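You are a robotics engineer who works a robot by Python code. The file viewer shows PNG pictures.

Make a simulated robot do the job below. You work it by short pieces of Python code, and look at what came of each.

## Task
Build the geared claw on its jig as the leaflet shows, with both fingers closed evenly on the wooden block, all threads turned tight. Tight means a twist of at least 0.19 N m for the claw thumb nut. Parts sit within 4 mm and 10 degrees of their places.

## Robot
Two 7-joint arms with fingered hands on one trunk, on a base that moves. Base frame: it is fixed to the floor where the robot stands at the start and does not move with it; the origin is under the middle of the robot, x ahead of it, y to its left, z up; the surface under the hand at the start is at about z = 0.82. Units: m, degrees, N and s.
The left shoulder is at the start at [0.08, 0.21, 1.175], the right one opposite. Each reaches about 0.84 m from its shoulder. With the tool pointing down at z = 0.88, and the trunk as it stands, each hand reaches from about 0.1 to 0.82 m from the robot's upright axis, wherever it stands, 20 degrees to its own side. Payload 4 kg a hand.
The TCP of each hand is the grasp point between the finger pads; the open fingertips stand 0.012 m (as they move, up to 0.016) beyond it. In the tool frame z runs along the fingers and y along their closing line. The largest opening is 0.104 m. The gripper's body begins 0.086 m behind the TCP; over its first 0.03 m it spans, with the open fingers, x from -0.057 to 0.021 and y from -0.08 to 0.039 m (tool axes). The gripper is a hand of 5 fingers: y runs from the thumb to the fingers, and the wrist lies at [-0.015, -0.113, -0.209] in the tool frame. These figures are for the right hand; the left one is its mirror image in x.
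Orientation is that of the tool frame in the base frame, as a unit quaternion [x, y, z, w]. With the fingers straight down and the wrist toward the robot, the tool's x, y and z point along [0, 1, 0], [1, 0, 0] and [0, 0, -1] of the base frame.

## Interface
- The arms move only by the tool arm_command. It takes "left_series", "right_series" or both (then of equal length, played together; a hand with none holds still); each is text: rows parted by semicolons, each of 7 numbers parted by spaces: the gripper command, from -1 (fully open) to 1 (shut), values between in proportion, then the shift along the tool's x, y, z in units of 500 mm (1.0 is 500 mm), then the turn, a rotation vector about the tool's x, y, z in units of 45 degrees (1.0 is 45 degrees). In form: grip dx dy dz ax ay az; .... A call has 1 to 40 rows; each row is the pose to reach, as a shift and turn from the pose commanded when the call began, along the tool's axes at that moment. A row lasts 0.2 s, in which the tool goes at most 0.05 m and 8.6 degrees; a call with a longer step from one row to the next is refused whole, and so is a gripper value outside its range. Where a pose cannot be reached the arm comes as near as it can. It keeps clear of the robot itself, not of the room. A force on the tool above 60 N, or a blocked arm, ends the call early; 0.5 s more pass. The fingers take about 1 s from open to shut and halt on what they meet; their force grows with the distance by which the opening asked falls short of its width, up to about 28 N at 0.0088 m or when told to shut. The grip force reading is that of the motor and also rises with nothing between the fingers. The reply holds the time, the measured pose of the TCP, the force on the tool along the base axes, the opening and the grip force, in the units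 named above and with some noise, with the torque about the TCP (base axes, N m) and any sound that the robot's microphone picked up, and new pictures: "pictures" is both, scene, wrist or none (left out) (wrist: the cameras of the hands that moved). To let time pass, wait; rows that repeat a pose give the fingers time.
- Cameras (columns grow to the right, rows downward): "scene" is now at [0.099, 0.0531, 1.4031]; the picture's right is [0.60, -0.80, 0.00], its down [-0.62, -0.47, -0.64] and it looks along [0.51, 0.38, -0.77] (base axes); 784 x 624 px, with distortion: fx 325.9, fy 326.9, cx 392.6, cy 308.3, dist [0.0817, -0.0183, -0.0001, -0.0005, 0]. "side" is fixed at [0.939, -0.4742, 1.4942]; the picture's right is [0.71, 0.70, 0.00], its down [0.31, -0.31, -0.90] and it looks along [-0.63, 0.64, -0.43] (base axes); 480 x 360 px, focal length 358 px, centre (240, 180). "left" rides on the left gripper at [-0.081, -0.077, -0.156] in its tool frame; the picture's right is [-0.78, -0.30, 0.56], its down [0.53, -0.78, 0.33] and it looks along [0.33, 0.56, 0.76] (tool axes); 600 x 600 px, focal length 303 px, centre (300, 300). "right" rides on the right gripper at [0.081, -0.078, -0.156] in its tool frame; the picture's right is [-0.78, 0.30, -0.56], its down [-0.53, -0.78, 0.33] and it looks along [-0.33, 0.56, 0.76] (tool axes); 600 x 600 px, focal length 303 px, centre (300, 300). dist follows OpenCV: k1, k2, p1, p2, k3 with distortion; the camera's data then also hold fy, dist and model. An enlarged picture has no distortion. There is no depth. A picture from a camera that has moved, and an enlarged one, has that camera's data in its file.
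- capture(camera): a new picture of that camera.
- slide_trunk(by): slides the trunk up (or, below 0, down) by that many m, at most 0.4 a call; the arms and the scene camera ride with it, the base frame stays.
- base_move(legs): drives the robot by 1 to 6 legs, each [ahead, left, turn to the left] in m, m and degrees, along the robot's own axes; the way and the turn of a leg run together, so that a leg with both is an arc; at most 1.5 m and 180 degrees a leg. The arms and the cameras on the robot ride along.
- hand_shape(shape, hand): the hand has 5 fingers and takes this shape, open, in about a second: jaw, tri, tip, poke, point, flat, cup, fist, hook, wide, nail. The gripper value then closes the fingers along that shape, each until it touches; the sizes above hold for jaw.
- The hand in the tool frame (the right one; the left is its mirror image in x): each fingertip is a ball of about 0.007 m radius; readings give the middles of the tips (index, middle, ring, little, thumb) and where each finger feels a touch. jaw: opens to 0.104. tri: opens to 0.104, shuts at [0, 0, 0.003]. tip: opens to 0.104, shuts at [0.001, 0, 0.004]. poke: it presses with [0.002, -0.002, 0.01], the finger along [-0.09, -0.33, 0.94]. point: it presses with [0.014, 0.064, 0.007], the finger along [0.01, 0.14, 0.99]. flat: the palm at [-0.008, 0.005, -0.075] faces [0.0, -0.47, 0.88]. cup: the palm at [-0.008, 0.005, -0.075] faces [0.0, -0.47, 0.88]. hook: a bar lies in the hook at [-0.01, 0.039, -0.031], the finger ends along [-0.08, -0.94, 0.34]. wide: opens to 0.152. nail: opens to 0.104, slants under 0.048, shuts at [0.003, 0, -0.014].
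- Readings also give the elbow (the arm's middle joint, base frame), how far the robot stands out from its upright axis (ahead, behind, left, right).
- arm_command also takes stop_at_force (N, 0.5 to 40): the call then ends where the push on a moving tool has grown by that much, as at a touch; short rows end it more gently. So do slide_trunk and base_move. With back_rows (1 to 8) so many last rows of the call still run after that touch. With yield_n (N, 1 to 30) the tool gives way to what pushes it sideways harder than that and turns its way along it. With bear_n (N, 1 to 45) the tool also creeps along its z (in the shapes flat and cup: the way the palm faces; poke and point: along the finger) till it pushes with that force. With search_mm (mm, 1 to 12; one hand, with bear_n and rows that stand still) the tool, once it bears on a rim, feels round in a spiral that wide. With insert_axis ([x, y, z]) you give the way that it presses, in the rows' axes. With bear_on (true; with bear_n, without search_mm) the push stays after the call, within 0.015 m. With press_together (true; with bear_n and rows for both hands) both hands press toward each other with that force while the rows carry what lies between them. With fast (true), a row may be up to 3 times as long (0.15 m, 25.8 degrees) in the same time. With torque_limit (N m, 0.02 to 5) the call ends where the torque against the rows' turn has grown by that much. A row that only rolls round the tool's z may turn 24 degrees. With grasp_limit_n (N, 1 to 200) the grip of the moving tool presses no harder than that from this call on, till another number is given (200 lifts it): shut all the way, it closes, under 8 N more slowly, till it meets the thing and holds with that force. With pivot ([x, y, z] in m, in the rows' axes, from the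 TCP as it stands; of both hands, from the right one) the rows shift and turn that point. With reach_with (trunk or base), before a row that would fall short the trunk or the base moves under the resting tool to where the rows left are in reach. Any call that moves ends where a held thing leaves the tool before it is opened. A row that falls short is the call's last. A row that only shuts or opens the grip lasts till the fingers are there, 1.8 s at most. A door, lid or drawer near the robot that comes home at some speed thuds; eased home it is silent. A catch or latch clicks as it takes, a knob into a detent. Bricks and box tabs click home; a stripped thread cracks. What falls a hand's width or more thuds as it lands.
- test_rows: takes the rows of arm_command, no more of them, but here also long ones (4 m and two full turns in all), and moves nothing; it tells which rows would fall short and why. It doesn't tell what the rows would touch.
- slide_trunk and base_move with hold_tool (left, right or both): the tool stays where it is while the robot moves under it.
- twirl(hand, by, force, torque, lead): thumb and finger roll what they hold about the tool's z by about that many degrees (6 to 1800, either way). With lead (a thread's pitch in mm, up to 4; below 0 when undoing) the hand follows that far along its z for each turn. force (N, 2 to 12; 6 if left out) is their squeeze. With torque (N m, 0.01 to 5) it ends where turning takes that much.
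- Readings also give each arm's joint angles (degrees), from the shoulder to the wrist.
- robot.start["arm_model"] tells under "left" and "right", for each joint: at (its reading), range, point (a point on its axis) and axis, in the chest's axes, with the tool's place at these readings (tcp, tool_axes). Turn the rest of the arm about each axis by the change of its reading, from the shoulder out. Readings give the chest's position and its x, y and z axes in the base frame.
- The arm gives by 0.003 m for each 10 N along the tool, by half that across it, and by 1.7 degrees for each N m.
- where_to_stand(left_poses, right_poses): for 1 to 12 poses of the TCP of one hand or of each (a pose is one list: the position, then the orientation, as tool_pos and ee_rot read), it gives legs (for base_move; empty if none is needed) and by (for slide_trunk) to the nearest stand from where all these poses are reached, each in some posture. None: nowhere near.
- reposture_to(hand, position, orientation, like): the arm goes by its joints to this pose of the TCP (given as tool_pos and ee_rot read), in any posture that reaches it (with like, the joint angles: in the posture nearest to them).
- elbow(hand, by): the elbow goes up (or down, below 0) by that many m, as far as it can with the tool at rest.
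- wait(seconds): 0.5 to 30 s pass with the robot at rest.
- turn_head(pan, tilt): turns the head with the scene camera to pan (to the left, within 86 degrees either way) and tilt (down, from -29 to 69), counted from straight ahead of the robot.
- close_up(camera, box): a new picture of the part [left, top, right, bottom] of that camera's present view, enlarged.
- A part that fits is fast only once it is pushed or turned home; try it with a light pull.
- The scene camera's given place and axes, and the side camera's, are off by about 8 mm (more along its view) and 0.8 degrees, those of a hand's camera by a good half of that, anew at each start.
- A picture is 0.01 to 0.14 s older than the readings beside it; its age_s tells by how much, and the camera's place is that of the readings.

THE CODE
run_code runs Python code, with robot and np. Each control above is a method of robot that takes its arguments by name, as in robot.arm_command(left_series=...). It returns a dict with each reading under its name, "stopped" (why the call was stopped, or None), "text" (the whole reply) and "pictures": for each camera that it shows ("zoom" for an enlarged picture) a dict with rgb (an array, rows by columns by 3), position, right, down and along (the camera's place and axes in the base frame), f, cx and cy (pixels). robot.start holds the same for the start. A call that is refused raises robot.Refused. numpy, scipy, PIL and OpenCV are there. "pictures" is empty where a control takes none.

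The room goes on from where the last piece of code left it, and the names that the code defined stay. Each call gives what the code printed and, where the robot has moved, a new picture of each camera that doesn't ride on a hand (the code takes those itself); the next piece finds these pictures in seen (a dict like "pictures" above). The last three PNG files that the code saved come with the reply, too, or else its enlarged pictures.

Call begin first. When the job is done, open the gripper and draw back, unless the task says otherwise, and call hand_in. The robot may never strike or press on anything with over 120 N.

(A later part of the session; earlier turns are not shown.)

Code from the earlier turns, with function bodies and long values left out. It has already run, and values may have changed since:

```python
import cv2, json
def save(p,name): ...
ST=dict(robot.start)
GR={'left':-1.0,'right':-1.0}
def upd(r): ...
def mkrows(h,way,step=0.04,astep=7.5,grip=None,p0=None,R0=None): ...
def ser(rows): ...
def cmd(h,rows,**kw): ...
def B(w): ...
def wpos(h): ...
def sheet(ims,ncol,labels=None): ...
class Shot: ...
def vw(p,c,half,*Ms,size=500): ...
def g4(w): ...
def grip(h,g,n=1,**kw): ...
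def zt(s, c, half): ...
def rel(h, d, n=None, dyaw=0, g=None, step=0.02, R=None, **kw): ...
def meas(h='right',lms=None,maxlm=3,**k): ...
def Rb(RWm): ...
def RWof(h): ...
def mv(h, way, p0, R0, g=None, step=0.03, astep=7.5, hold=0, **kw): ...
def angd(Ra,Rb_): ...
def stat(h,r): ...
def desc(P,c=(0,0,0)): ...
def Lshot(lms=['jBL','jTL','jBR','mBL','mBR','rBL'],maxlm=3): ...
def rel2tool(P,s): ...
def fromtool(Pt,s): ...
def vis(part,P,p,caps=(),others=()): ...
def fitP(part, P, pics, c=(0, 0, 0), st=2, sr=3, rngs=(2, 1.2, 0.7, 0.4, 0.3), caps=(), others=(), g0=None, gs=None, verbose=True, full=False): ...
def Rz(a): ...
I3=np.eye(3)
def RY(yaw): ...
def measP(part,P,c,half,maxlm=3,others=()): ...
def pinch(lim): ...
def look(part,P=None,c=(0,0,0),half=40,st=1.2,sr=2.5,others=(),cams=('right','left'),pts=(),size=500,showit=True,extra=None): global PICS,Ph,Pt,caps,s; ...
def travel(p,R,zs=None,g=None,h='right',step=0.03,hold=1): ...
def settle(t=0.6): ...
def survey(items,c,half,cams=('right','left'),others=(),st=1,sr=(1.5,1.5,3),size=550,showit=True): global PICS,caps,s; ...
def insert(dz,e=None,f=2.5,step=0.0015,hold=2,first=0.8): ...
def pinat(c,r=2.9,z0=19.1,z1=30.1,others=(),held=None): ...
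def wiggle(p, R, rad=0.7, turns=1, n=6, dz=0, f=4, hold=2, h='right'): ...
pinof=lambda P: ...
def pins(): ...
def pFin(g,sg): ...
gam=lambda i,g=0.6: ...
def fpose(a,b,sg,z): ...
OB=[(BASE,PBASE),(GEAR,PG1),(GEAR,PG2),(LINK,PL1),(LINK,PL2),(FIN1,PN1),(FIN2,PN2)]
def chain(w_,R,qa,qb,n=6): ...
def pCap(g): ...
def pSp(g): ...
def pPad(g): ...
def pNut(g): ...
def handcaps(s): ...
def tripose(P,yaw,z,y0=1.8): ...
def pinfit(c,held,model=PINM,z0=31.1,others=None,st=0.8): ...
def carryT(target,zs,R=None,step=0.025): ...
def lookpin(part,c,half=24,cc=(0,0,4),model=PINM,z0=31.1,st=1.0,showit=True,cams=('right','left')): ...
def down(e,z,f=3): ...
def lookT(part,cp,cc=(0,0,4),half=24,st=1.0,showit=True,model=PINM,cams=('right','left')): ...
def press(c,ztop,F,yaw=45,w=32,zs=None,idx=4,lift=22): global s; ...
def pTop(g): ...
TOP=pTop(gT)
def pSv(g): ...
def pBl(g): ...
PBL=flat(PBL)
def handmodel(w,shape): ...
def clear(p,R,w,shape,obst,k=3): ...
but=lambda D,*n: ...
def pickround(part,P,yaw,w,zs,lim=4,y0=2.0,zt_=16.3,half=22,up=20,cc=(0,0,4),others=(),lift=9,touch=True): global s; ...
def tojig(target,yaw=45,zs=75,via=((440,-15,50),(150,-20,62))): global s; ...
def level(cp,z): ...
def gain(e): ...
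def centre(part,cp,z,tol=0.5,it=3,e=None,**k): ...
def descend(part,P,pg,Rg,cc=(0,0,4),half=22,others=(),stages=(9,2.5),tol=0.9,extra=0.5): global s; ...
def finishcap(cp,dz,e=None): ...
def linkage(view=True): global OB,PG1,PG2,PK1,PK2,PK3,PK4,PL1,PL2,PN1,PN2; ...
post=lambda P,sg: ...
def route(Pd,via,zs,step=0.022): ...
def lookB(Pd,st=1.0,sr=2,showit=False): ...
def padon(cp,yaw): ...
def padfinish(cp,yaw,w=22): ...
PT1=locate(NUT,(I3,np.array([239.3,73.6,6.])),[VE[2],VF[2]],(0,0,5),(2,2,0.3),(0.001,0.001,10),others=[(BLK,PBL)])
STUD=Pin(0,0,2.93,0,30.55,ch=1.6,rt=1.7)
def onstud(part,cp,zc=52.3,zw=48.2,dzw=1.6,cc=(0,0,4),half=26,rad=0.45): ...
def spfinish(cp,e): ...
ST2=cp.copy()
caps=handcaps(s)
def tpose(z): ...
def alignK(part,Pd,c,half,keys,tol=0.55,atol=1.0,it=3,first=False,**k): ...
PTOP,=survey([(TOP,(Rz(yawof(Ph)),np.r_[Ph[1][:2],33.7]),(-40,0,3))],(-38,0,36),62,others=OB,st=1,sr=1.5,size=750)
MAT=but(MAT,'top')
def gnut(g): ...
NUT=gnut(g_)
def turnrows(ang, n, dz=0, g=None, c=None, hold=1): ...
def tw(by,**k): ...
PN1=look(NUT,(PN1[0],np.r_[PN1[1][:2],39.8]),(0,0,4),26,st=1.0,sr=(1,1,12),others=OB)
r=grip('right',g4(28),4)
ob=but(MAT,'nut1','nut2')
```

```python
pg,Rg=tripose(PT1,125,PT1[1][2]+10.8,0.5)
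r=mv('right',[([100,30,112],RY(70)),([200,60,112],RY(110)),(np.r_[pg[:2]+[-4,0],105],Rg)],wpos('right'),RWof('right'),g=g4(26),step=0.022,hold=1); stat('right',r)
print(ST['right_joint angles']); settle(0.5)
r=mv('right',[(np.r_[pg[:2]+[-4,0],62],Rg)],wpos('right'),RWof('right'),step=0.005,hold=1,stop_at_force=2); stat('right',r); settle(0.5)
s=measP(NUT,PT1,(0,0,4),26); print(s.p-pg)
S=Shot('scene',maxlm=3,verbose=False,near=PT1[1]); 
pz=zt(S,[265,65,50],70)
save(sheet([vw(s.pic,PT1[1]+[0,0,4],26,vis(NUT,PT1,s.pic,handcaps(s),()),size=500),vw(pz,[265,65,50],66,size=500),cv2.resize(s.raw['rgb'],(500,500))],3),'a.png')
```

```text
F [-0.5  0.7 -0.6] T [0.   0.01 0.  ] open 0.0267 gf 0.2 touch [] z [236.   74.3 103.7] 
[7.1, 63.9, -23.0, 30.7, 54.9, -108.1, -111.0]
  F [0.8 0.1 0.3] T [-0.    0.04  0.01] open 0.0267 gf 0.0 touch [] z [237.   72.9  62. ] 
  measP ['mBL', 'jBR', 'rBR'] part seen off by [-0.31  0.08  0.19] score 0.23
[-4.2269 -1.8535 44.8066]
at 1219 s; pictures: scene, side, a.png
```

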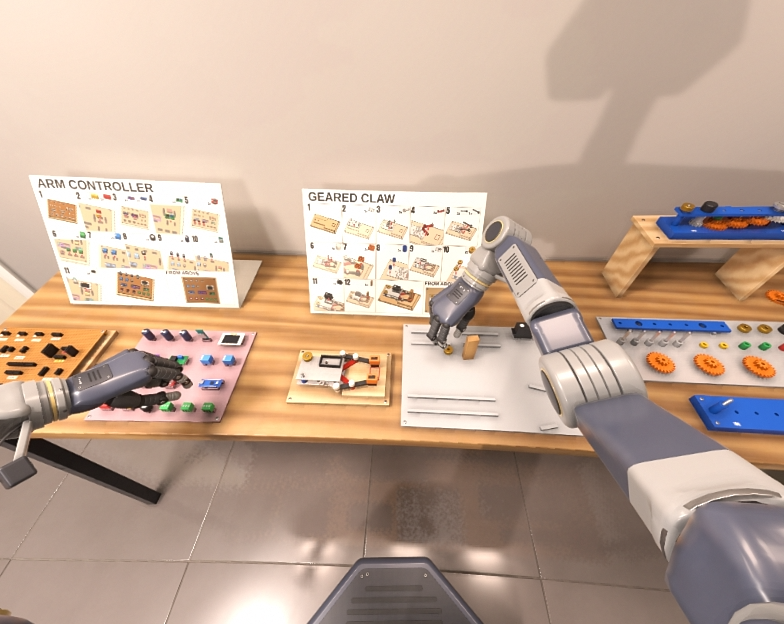

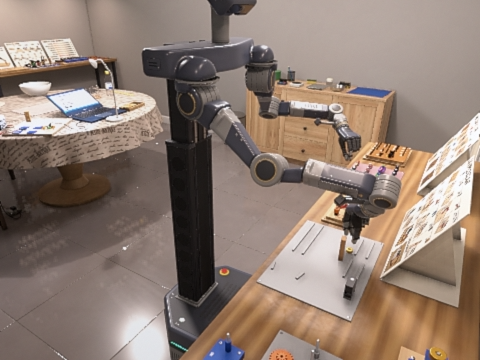

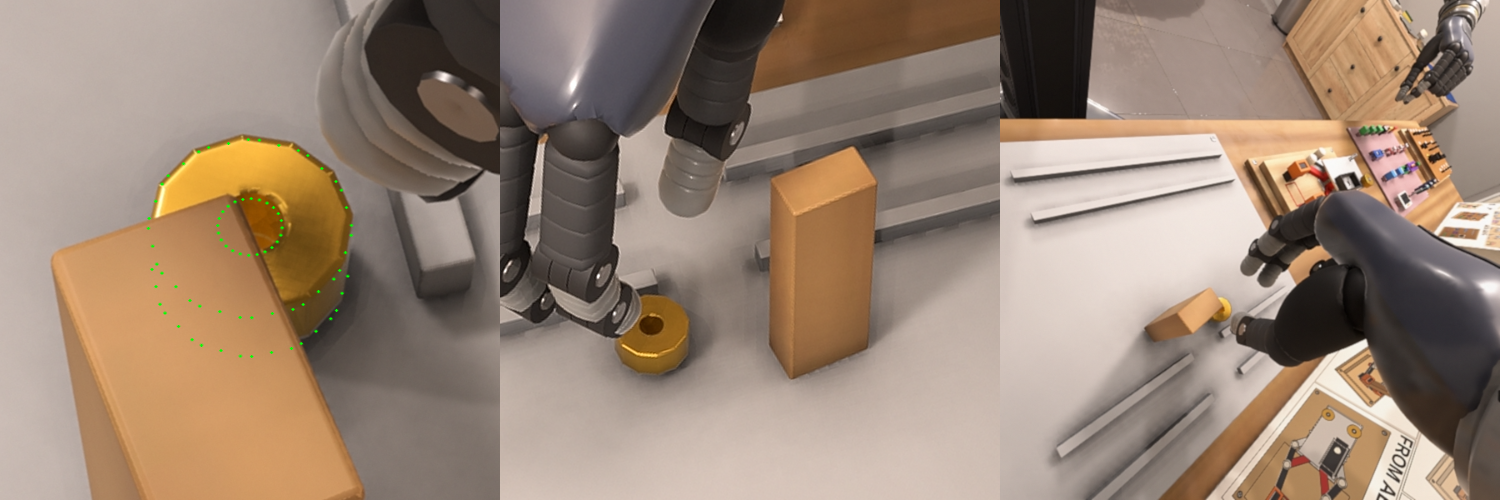

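```python
def goto(t,Rg,step=0.003,first=True):
    global s
    t=np.array(t,float); d=t-s.p; tt=np.r_[s.p[:2]+(gain(d) if np.linalg.norm(d[:2])<3 else d[:2]),t[2]]
    way=[(np.r_[tt[:2],s.p[2]+np.clip(d[2],-1.5,1.5)],Rg),(tt,Rg)]
    r=mv('right',way,s.p,s.Rt,step=step,hold=1,stop_at_force=2); stat('right',r); settle(0.5); s=meas(); print('   off',(s.p-t).round(2),[o[0] for o in s.ob],angd(s.Rt,Rg).round(2)); return r
s=meas(); goto(pg+[0,0,22],Rg); goto(pg+[0,0,11],Rg)
S=Shot('scene',maxlm=3,verbose=False,near=PT1[1]); pz=zt(S,[262,65,45],62); p1=zt(s,[262,65,40],50)
save(sheet([vw(p1,[262,65,40],48,size=600),vw(pz,[262,65,45],58,vis(NUT,PT1,pz),size=600)],2),'a.png')
```

```text
F [ 0.2 -0.3 -0.5] T [-0.01  0.03  0.02] open 0.0267 gf 0.1 touch [] z [240.8  74.   39.1] 
   off [ 0.53 -0.2  -0.03] ['mBL', 'jBR', 'rBR'] [0.02 0.04 0.15]
  F [ 0.8 -0.1  0. ] T [ 0.    0.02 -0.01] open 0.0267 gf 0.0 touch [] z [242.2  74.6  28.3] 
   off [0.33 0.14 0.34] ['mBL', 'jBR', 'rBR'] [-0.06 -0.02 -0.35]
at 1225 s; pictures: scene, side, a.png
```

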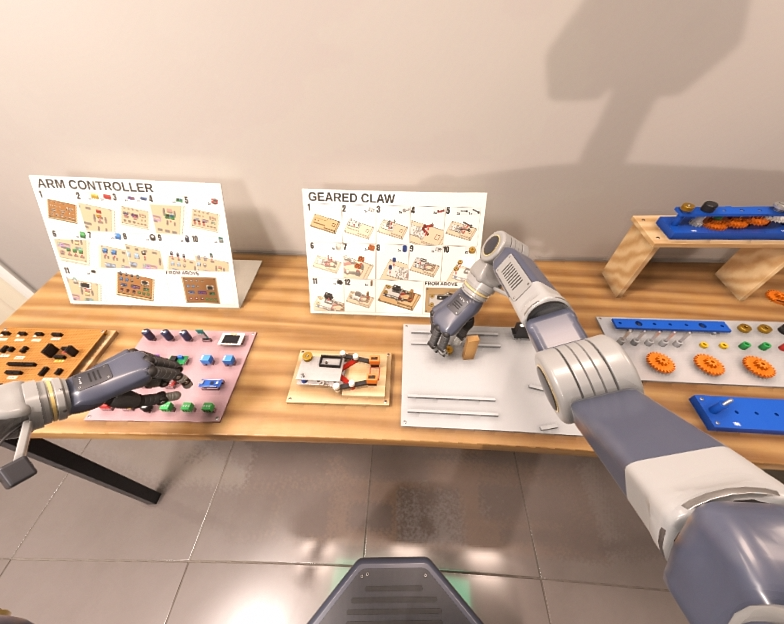

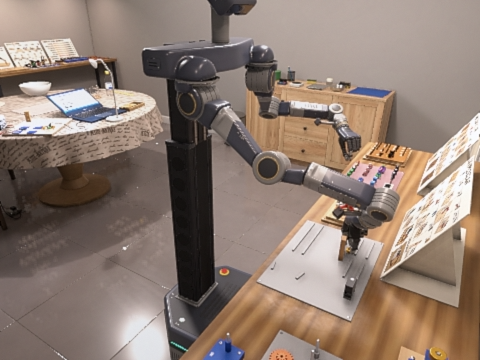

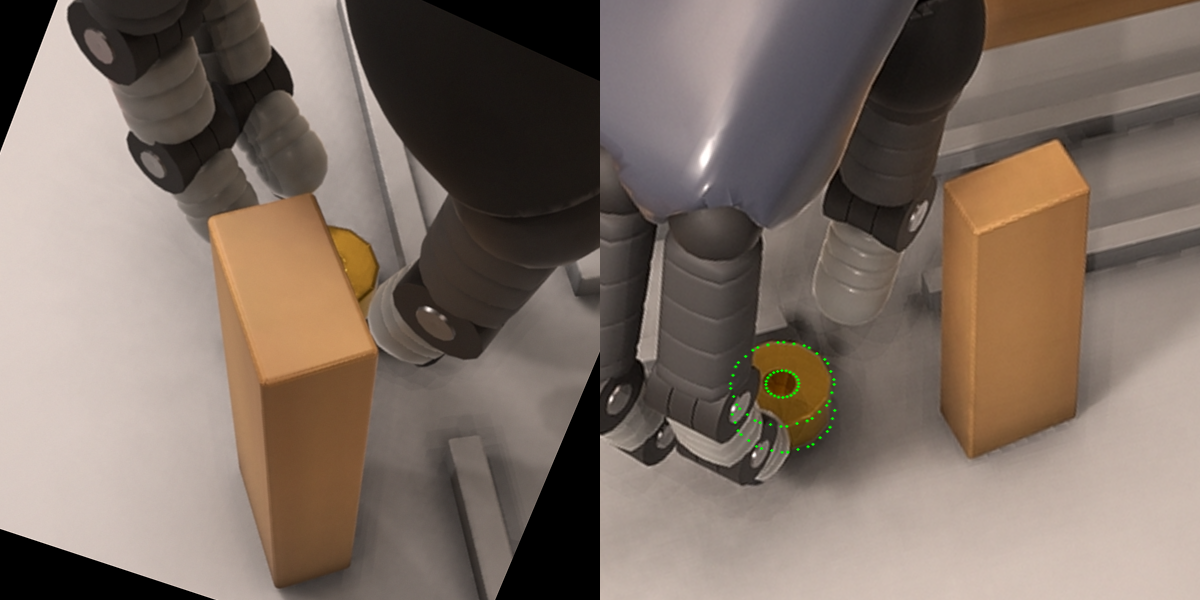

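```python
r=mv('right',[(s.p+[-0.15,-0.05,-11.0],Rg)],s.p,s.Rt,step=0.001,hold=2,stop_at_force=2); stat('right',r); settle(0.5); s=meas(); print(s.p-pg)
assert not r['stopped']
pinch(6); s0=meas(); Pt=rel2tool(PT1,s0); print(Pt[1])
r=rel('right',[0,0,12],step=0.003,hold=1); stat('right',r); settle(0.5)
s=meas(); S=Shot('scene',maxlm=3,verbose=False,near=PT1[1]); pz=zt(S,[262,65,45],62); p1=zt(s,[262,65,40],50); Ph=fromtool(Pt,s)
save(sheet([vw(p1,[262,65,40],48,vis(NUT,Ph,p1,handcaps(s)),size=600),vw(pz,[262,65,45],58,vis(NUT,Ph,pz,handcaps(s)),size=600)],2),'a.png')
```

```text
F [ 0.3 -0.1 -0.2] T [ 0.01 -0.01 -0.01] open 0.0267 gf 0.1 touch [] z [240.8  75.1  16.9] 
[-0.0576  0.2713  0.4406]
  F [ 0.1  0.1 -0.2] T [0.   0.02 0.  ] open 0.0135 gf 5.4 touch [(0, [4.9, 7.5, 3.9]), (1, [-5.5, 8.8, 3.4]), (4, [-0.2, -10.1, 3.2])] z [240.9  75.   16.7] 
[ 0.167   0.5682 11.1713]
  F [ 0.2 -0.1 -0.2] T [ 0.   -0.03 -0.03] open 0.0128 gf 6.7 touch [(0, [4.6, 7.5, 5.0]), (1, [-5.4, 8.6, 4.2]), (4, [0.5, -8.9, 2.7])] z [240.3  73.9  28.8]
at 1232 s; pictures: scene, side, a.png
```

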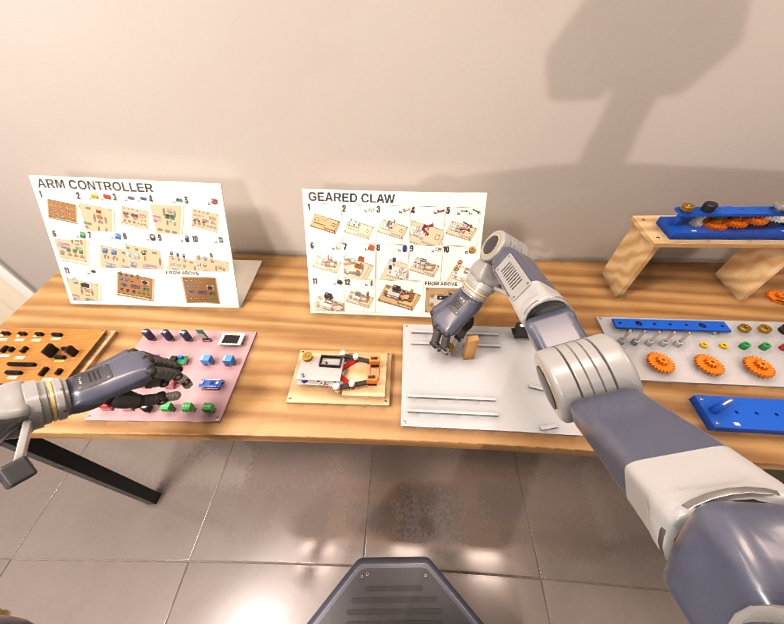

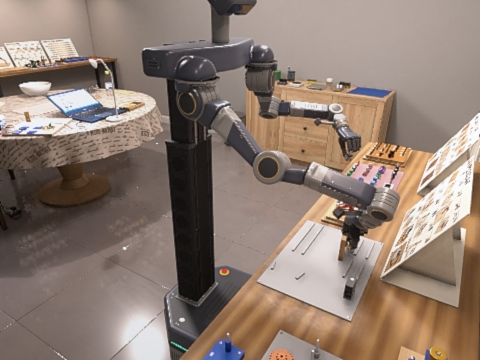

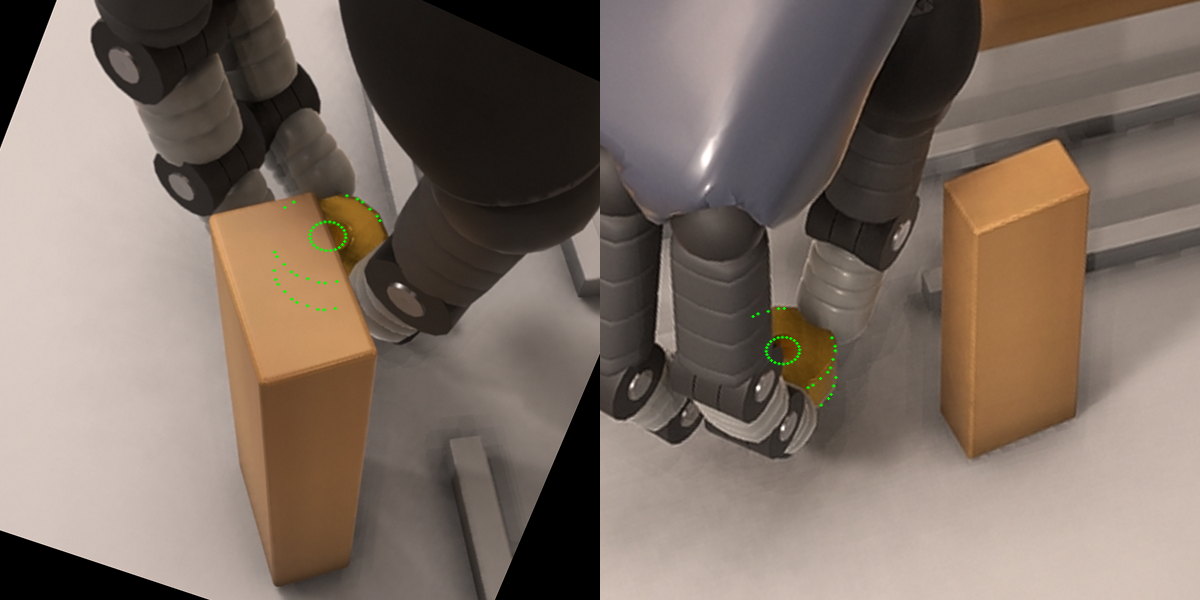

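```python
r=mv('right',[([228,68,60],s.Rt),([190,55,95],s.Rt)],s.p,s.Rt,step=0.012,hold=1); stat('right',r); settle(0.4); s=meas()
JO={'top':(TOP,PTOP),'nutfar':(NUT,PN1)}
for yaw in (50,40,30,20,10,0,-10):
    print(yaw,clear(np.r_[ST2[:2],50.5],RY(yaw),14,'tri',JO),clear(np.r_[ST2[:2],53.5],RY(yaw),27,'tri',JO))
tojig(np.r_[ST2[:2],58],yaw=30,zs=92,via=((130,20,100),(40,-10,100)))
e=lookT(NUT,ST2,cc=(0,0,4),half=26,model=STUD,st=1.5); print(ST['right_joint angles'])
```

```text
F [ 0.6 -0.2 -1.1] T [-0.02  0.    0.02] open 0.0121 gf 6.4 touch [(0, [4.9, 8.5, 4.2]), (1, [-4.9, 9.2, 4.4]), (4, [-0.6, -8.6, 2.3])] z [189.7  57.6  96.6] 
Traceback (most recent call last):
  File "code229", line 1, in <module>
    r=mv('right',[([228,68,60],s.Rt),([190,55,95],s.Rt)],s.p,s.Rt,step=0.012,hold=1); stat('right',r); settle(0.4); s=meas()
                                                                                                       ~~~~~~^^^^^
  File "code85", line 2, in settle
    def settle(t=0.6): return upd(robot.wait(seconds=t))
                                  ~~~~~~~~~~^^^^^^^^^^^
Refused: 0.4 is not a number from 0.5 to 30
at 1234 s; pictures: scene, side
```

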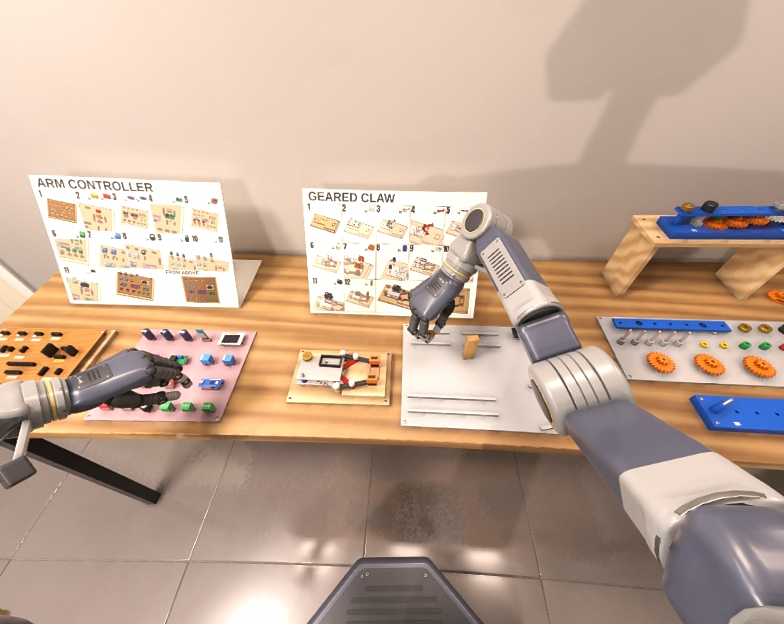

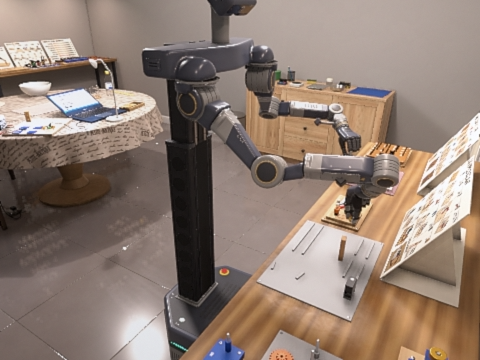

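```python
settle(0.5); s=meas()
JO={'top':(TOP,PTOP),'nutfar':(NUT,PN1)}
for yaw in (50,40,30,20,10,0,-10):
    print(yaw,clear(np.r_[ST2[:2],50.5],RY(yaw),14,'tri',JO),clear(np.r_[ST2[:2],53.5],RY(yaw),27,'tri',JO))
tojig(np.r_[ST2[:2],58],yaw=30,zs=92,via=((130,20,100),(40,-10,100)))
e=lookT(NUT,ST2,cc=(0,0,4),half=26,model=STUD,st=1.5); print(ST['right_joint angles'])
```

```text
50 [('top', 1.1), ('nutfar', 6.4)] [('top', 4.1), ('nutfar', 4.5)]
40 [('top', 1.1), ('nutfar', 3.5)] [('nutfar', 2.7), ('top', 4.0)]
30 [('top', 1.1), ('nutfar', 1.4)] [('nutfar', 0.7), ('top', 4.0)]
20 [('top', 1.1), ('nutfar', 1.1)] [('nutfar', -0.7), ('top', 4.0)]
10 [('nutfar', 0.7), ('top', 1.1)] [('nutfar', -0.9), ('top', 4.0)]
0 [('nutfar', 0.5), ('top', 1.1)] [('nutfar', -1.1), ('top', 4.0)]
-10 [('nutfar', 1.0), ('top', 1.1)] [('nutfar', 0.7), ('top', 4.0)]
  F [-0.5 -0.1 -0.2] T [-0.01 -0.02 -0.02] open 0.014 gf 6.1 touch [(0, [5.0, 8.8, 4.3]), (1, [-4.6, 10.6, 4.0]), (4, [0.3, -9.5, 3.2])] z [-74.1 -23.   92.5] 
  F [-0.1  0.   0.1] T [0.02 0.01 0.03] open 0.014 gf 6.0 touch [(0, [5.7, 9.4, 4.1]), (1, [-5.1, 9.4, 4.0]), (4, [1.0, -8.8, 3.1])] z [-74.6 -23.1  69.4] 
  locate [0.75 0.75 0.74] moved [0.53 0.21 0.46] [-1.45 -3.02 -0.  ]
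  ['jBL', 'rTL', 'rTR'] in tool [-0.38  0.49  6.72] [ 0.036  0.048 -0.998] | W at [-73.67 -21.75  59.06] yaw -94.45 up [-0.052  0.018  0.998]
  part - pin [ 1.02  0.19 39.97]
[-32.0, 39.5, -25.5, 68.2, -2.0, -71.5, 30.2]
at 1242 s; pictures: scene, side, a.png
```

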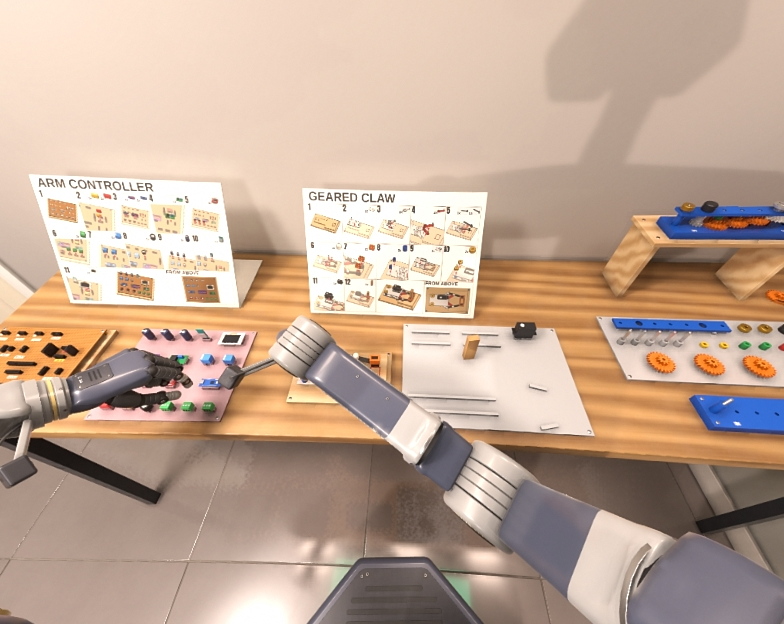

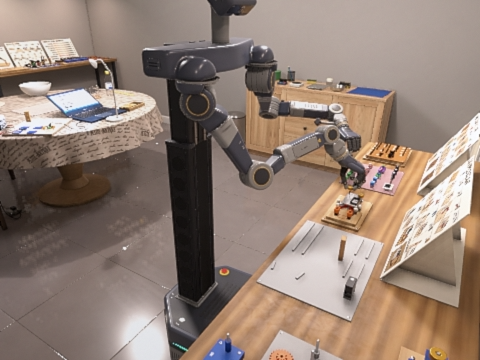

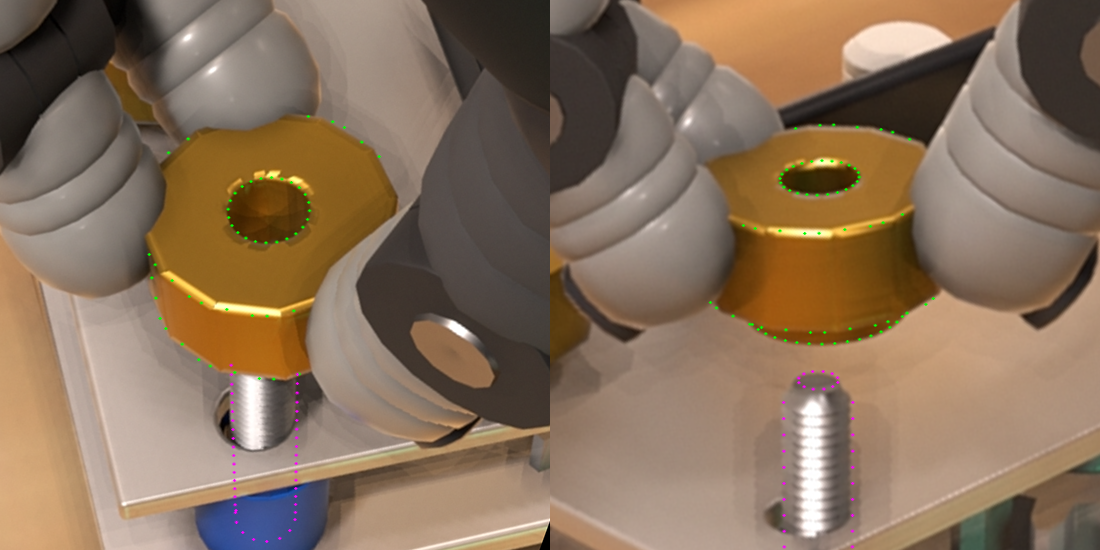

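```python
Q=fitP(STUD,(I3,ST2),PICS,(0,0,0),(0.8,0.8,0.15),0,(1.3,0.9,0.6,0.4,0.3),caps,[(NUT,Ph),(TOP,PTOP)],full=True); print(Q[0][1]); ST2n=Q[0][1].copy()
L=Lshot(); pics=[zt(s,[-40,0,36],62),zt(L,[-40,0,36],62)]
ot=[(NUT,Ph),(NUT,PN1),(STUD,(I3,ST2n))]
Q=fitP(TOP,PTOP,pics,(-40,0,2),(1,1,0.4),(0.5,0.5,1.5),(2,1.2,0.7,0.4,0.3),caps,ot,full=True); print(desc(Q[0]),desc(Q[0],(-32,15,0)),desc(Q[0],(-74,22,0)),desc(Q[0],(-74,-22,0)))
PTOPn=Q[0]
save(sheet([vw(p_,[-40,0,36],58,vis(TOP,Q[0],p_,caps,ot),size=700) for p_ in pics],2),'a.png')
```

```text
fitP [-0.24  0.07 -0.05  0.    0.    0.  ]  score [0.37 0.41] [32, 51]
[-74.9239 -21.8739  19.0312]
  fitP [-0.47 -0.28  0.14 -0.45 -0.05 -0.29]  score [0.71 0.69] [125, 199]
at [-0.79 -1.85 33.85] yaw -2.01 up [-0.    -0.002  1.   ] at [-32.24  14.26  33.86] yaw -2.01 up [-0.    -0.002  1.   ] at [-73.97  22.73  33.86] yaw -2.01 up [-0.    -0.002  1.   ] at [-75.51 -21.24  33.78] yaw -2.01 up [-0.    -0.002  1.   ]
at 1242 s; pictures: a.png
```

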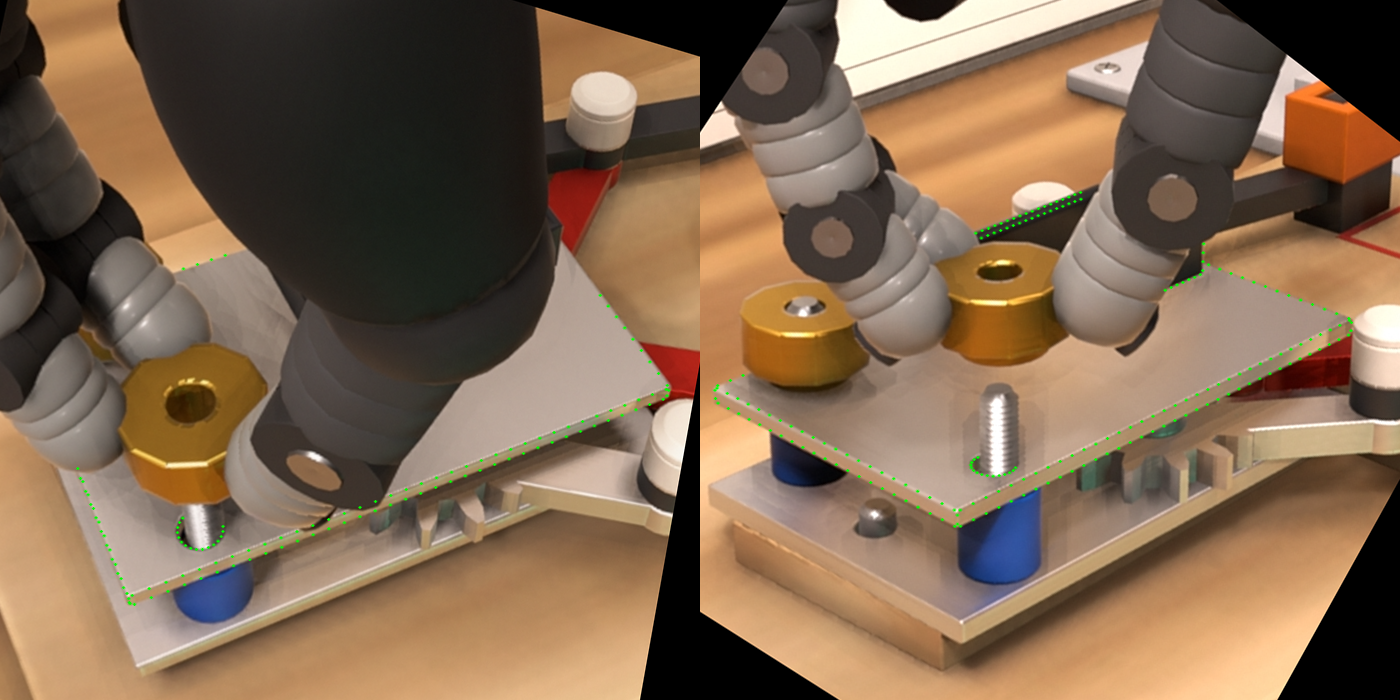

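```python
PTOP=PTOPn; OB[15]=(TOP,PTOP); ST2=np.r_[ST2n[:2],19.1]; JO['top']=(TOP,PTOP)
Rz_=Rz(42-s.yaw)@s.Rt; p=np.r_[ST2[:2],57]-Rz_@Pt[1]
r=mv('right',[(p,Rz_)],s.p,s.Rt,step=0.004,astep=4,hold=1); settle(0.6)
e=lookT(NUT,ST2,cc=(0,0,4),half=24,model=STUD,st=1.0,showit=False)
level(ST2,55.0)
e=centre(NUT,ST2,54.3,it=3,showit=True,cc=(0,0,4),half=24,model=STUD)
```

```text
locate [0.73 0.73 0.72] moved [ 0.18 -0.33 -0.02] [-1.13  2.21  0.01]
  ['jBL', 'rTL', 'rTR'] in tool [-0.3   0.12  6.73] [-0.006  0.037 -0.999] | W at [-75.83 -22.5   57.32] yaw -82.39 up [-0.016  0.026  1.   ]
  part - pin [-0.91 -0.63 38.22]
  locate [0.71 0.71 0.71] moved [ 0.06 -0.07  0.01] [-0.09 -0.17 -0.  ]
  ['jBL', 'rTL', 'rTR'] in tool [-0.3   0.04  6.72] [-0.005  0.041 -0.999] | W at [-75.19 -22.14  54.24] yaw -82.38 up [-0.005  0.007  1.   ]
  part - pin [-0.27 -0.26 35.14]
at 1245 s; pictures: scene, side, a.png
```

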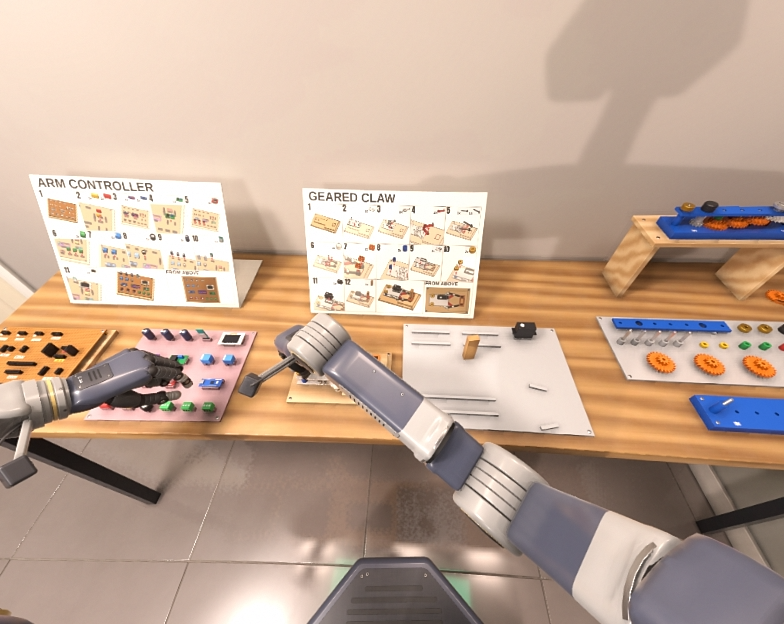

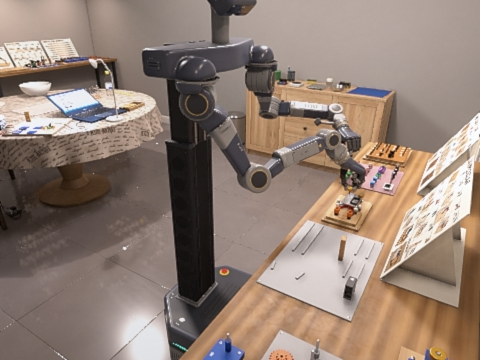

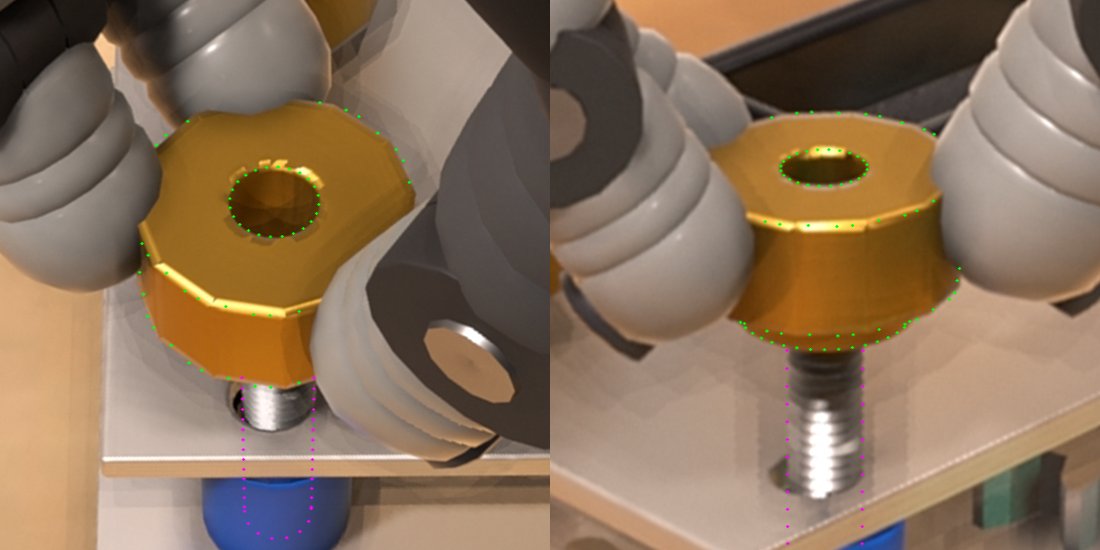

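```python
r=mv('right',[(s.p+[0.1,0.1,-12.5],s.Rt)],s.p,s.Rt,step=0.0006,hold=2,stop_at_force=1.5); stat('right',r); r=settle(0.6); stat('right',r)
e=lookT(NUT,ST2,cc=(0,0,4),half=24,model=STUD,st=1.5)
```

```text
STOPPED: stopped in row 11 (right hand): the force on the tool changed by as much as was asked; the commanded pose now lies on the row's line, as far along as the tool got
  F [-0.3  0.8  0.8] T [ 0.04  0.   -0.02] open 0.0118 gf 5.4 touch [(0, [4.8, 7.8, 4.3]), (1, [-4.9, 8.9, 4.2]), (4, [-0.3, -11.0, 3.3])] z [-74.7 -21.   60.4] stopped in row 11 (right hand): the force on the tool changed by as much as was asked; the commanded pose now lies on the row's line, as far along as the tool got
  F [-0.1  1.2  0.3] T [0.03 0.   0.03] open 0.0118 gf 5.8 touch [(0, [4.2, 8.2, 3.6]), (1, [-5.3, 8.6, 3.8]), (4, [0.2, -9.6, 3.6])] z [-74.7 -21.   60.5] 
  locate [0.67 0.67 0.65] moved [ 0.28 -0.21 -0.09] [3.51 0.79 0.01]
  ['jBL', 'rTL', 'rTR'] in tool [-0.36 -0.31  6.8 ] [ 0.026 -0.014 -1.   ] | W at [-74.43 -22.67  48.78] yaw -82.40 up [ 0.008 -0.055  0.998]
  part - pin [ 0.5  -0.8  29.68]
at 1248 s; pictures: scene, side, a.png
```

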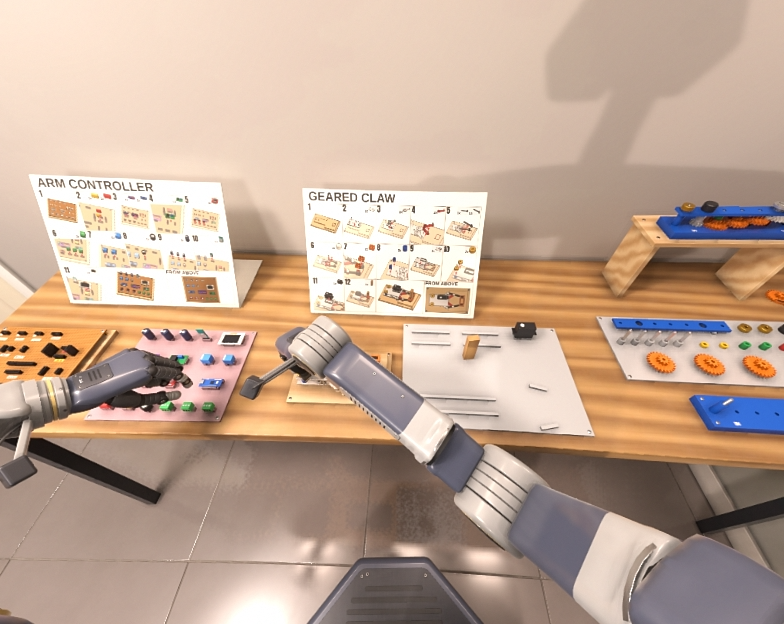

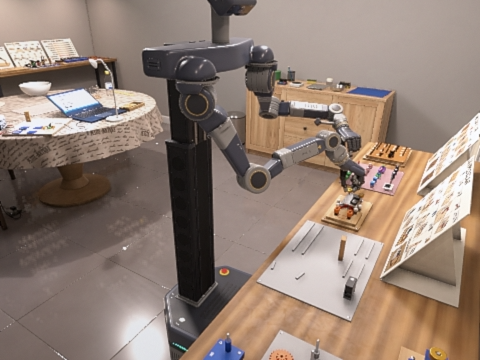

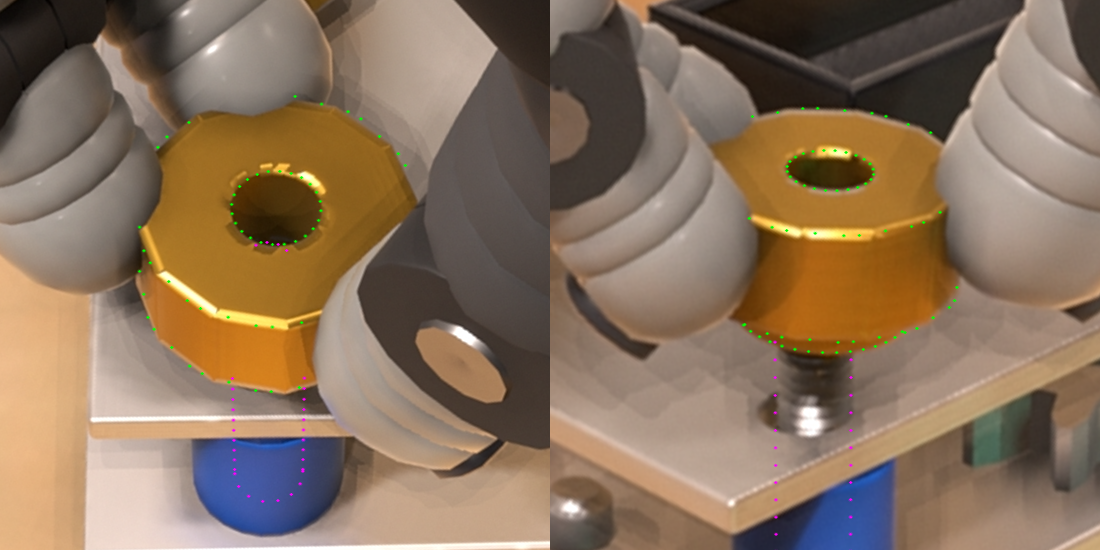

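```python
r=mv('right',[(s.p+[-0.3,0.7,-0.5],s.Rt),(s.p+[-0.3,0.7,-7],s.Rt)],s.p,s.Rt,step=0.0006,hold=2,stop_at_force=2); stat('right',r); r=settle(0.6); stat('right',r)
e=lookT(NUT,ST2,cc=(0,0,4),half=24,model=STUD,st=1.5)
```

```text
STOPPED: stopped in row 15 (right hand): the force on the tool changed by as much as was asked; the commanded pose now lies on the row's line, as far along as the tool got
  F [-0.3 -0.3  1.3] T [-0.01 -0.02  0.02] open 0.0111 gf 6.2 touch [(0, [5.1, 7.9, 5.0]), (1, [-5.4, 8.9, 4.6]), (4, [0.1, -9.4, 4.2])] z [-73.6 -21.4  54.3] stopped in row 15 (right hand): the force on the tool changed by as much as was asked; the commanded pose now lies on the row's line, as far along as the tool got
  F [-0.4 -0.3  0.4] T [-0.01  0.    0.  ] open 0.0111 gf 6.0 touch [(0, [5.8, 7.3, 4.0]), (1, [-5.8, 8.8, 4.6]), (4, [0.8, -8.5, 3.6])] z [-73.7 -21.4  54.3] 
  locate [0.7  0.69 0.69] moved [-0.35  0.02 -0.23] [-1.69  0.29 -0.  ]
  ['jBL', 'rTL', 'rTR'] in tool [-0.11 -0.07  7.04] [ 0.003  0.004 -1.   ] | W at [-74.73 -21.77  43.35] yaw -82.38 up [ 0.013 -0.023  1.   ]
  part - pin [ 0.19  0.11 24.25]
at 1253 s; pictures: scene, side, a.png
```

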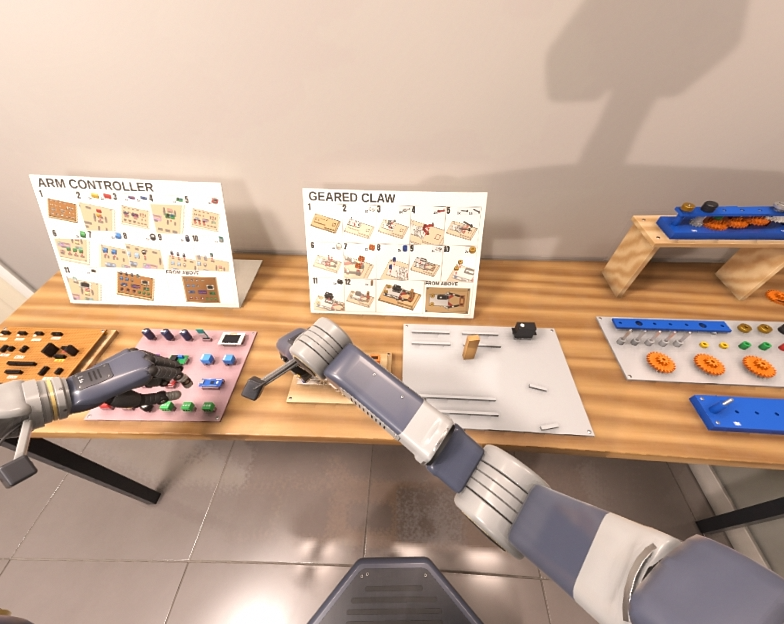

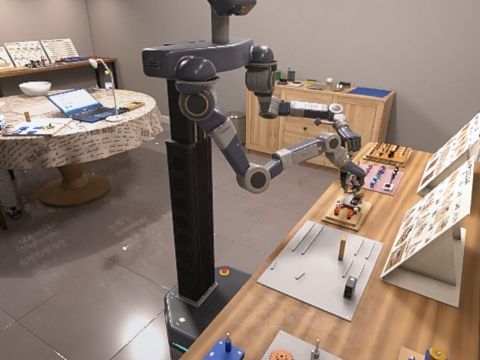

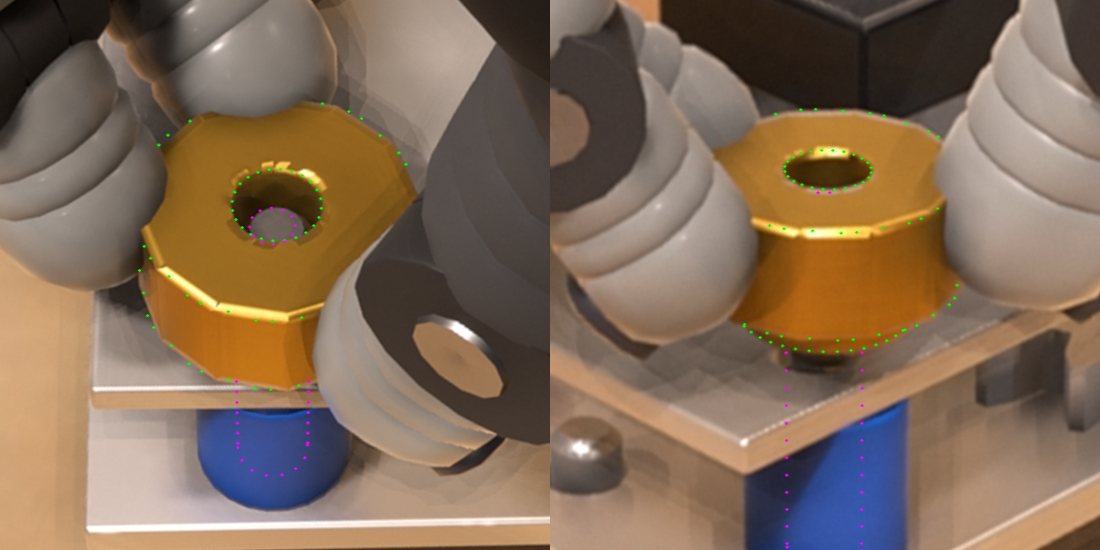

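```python
r=mv('right',[(s.p+[0,0,-0.6],s.Rt)],s.p,s.Rt,step=0.0007,hold=3); stat('right',r); s=meas()
r=cmd('right',turnrows(-12,3,-0.05,hold=3),torque_limit=0.1); stat('right',r)
r=grip('right',g4(22),4); stat('right',r)
r=rel('right',[0,0,26],step=0.005,hold=1)
travel(np.r_[ST2[:2],85],RY(45)); 
r=upd(robot.hand_shape(shape='tip',hand='right')); GR['right']=-1
r=grip('right',g4(28),4); settle(0.5)
PN2=look(NUT,(Rz(-12)@Ph[0],Ph[1]),(0,0,4),24,st=1.0,sr=(2,2,8),others=OB)
for yaw in (60,50,45,30): print(yaw,clear(np.r_[ST2[:2],50.3],RY(yaw),29,'tip',JO))
```

```text
F [ 0.1 -0.5  0.9] T [-0.01 -0.03  0.01] open 0.0117 gf 5.6 touch [(0, [5.2, 9.7, 3.5]), (1, [-5.9, 9.9, 4.6]), (4, [0.6, -8.7, 2.6])] z [-73.5 -21.6  54. ] 
  F [-1.9 -0.3  1.7] T [0.01 0.04 0.02] open 0.0119 gf 6.2 touch [(0, [5.2, 9.1, 3.4]), (1, [-5.7, 8.7, 4.8]), (4, [0.4, -9.3, 3.1])] z [-73.5 -21.7  53.8] 
  F [-0.6 -0.1  0.6] T [-0.01  0.03  0.03] open 0.0212 gf 0.2 touch [] z [-73.3 -21.7  53.5] 
right t=1260 W [-74.7 -23.3  86.9] yaw 44.9 z [ 0.001 -0.007 -1.   ] F [-0.5  0.1  0.2] T [-0.02 -0.01  0.  ] open 0.0212 gf 0.1 | stop: None
  locate [0.77 0.77 0.63] moved [ 0.11 -0.07 -0.02] [-1.13 -1.21  9.63]
  ['jBL', 'rTL', 'rTR'] in tool [-1.72  0.93 39.33] [ 0.016 -0.002 -1.   ] | W at [-74.54 -21.92  43.32] yaw -84.74 up [-0.01  -0.006  1.   ]
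60 [('top', 2.0), ('nutfar', 18.4)]
50 [('top', 2.0), ('nutfar', 12.8)]
45 [('top', 2.0), ('nutfar', 10.2)]
30 [('top', 0.8), ('nutfar', 3.4)]
at 1264 s; pictures: scene, side, a.png
```

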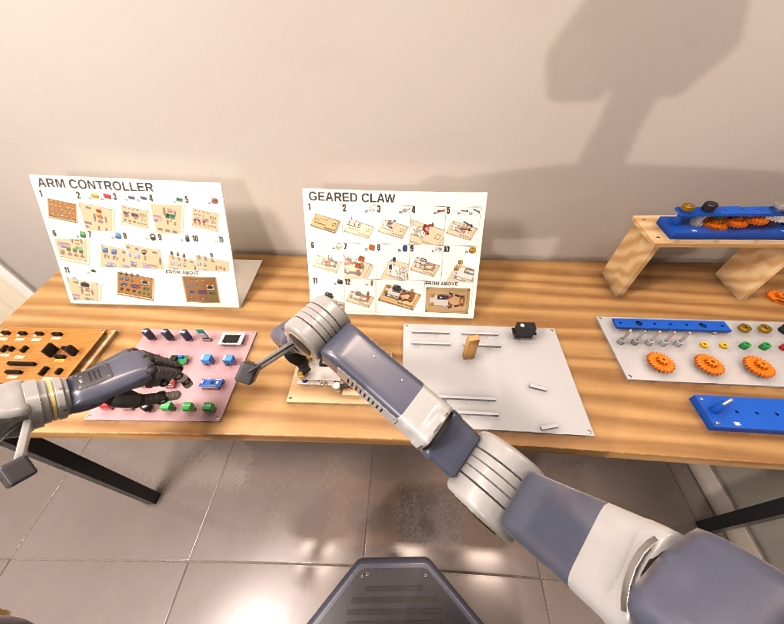

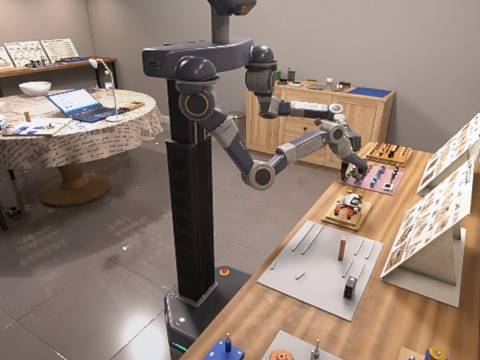

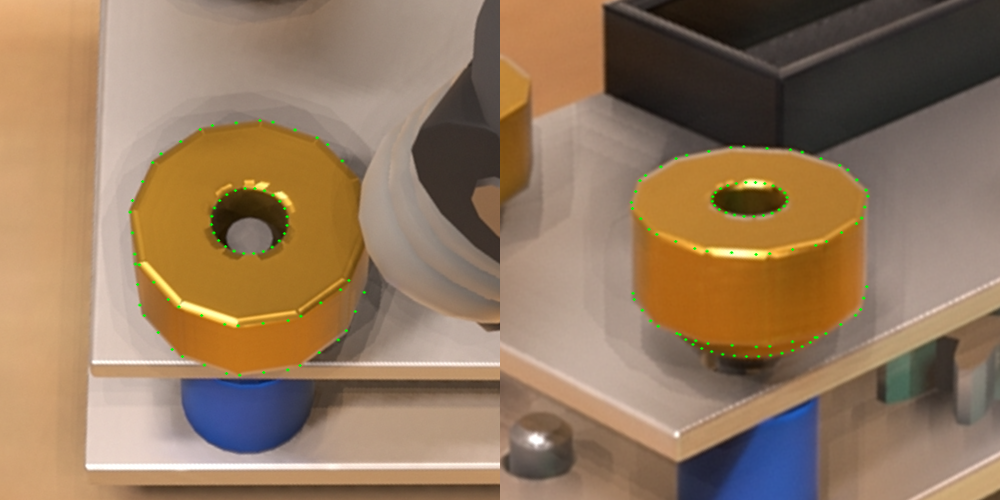

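```python
pg=np.r_[PN2[1][:2],PN2[1][2]+9.3]; Rg=RY(55)
r=mv('right',[(pg+[0,0,24],Rg)],s.p,s.Rt,step=0.004,hold=1); settle(0.5); s=measP(NUT,PN2,(0,0,4),24,others=OB)
descend(NUT,PN2,pg,Rg,cc=(0,0,4),half=24,others=OB,stages=(14,3))
r=tw(720,force=6,torque=0.1,lead=1.0)
settle(0.5); PN2=look(NUT,(PN2[0],PN2[1]-[0,0,2.1]),(0,0,4),24,st=1.0,sr=(1,1,12),others=OB); print(s.p)
```

```text
measP ['jBL', 'rTL', 'mTL'] part seen off by [ 0.05 -0.03 -0.03] score 0.82
  measP ['jBL', 'rTL', 'mTL'] part seen off by [ 0.05 -0.04 -0.04] score 0.84
   at [-0.1  -1.23 14.08]
  measP ['jBL', 'rTL', 'mTL'] part seen off by [ 0.02 -0.04 -0.05] score 0.82
   at [-1.13  0.18 12.61]
  measP ['jBL', 'rTL', 'mTL'] part seen off by [ 0.02 -0.05 -0.05] score 0.84
   at [-0.09  0.48 14.73]
  measP ['jBL', 'rTL', 'mTL'] part seen off by [ 0.05 -0.06 -0.05] score 0.84
   at [-0.01 -0.11  2.7 ]
  F [ 0.1 -0.3  0.4] T [ 0.01 -0.    0.02] open 0.0266 gf 0.1 touch [] z [-73.  -21.6  51.7] 
  measP ['jBL', 'rTL'] part seen off by [ 0.06 -0.04 -0.03] score 0.82
   at [ 0.05 -0.06  0.37]
{'stopped': None, 'clock': 1312.4, 'right_tool_pos': [0.3855, 0.6803, 0.8728], 'right_force': [-0.3, 0.3, 0.2], 'right_mean force': [-0.18, 0.79, -0.03], 'right_ft_torque': [0.0, 0.02, 0.03], 'right_opening': 0.0188, 'right_grasp_force': 0.0, 'right_shape': 'tip', 'right_fingertips': [[0.0079, 0.0173, 0.0046], [-0.0079, -0.0024, -0.0509], [-0.0245, -0.0055, -0.0582], [-0.0372, -0.0068, -0.0652], [-0.0086, -0.0182, 0.0025]], 'fingers rolled': 724.0, 'strokes': 18}
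  locate [0.79 0.79 0.78] moved [ 0.27 -0.26 -0.51] [-0.12 -0.32 -1.91]
  ['jBL', 'rTL'] in tool [ 0.67 -0.39  6.17] [ 0.012  0.01  -1.   ] | W at [-74.25 -22.18  40.71] yaw -86.65 up [-0.016 -0.003  1.   ]
[-74.2589 -21.4152  50.879 ]
at 1313 s; pictures: scene, side, a.png
```

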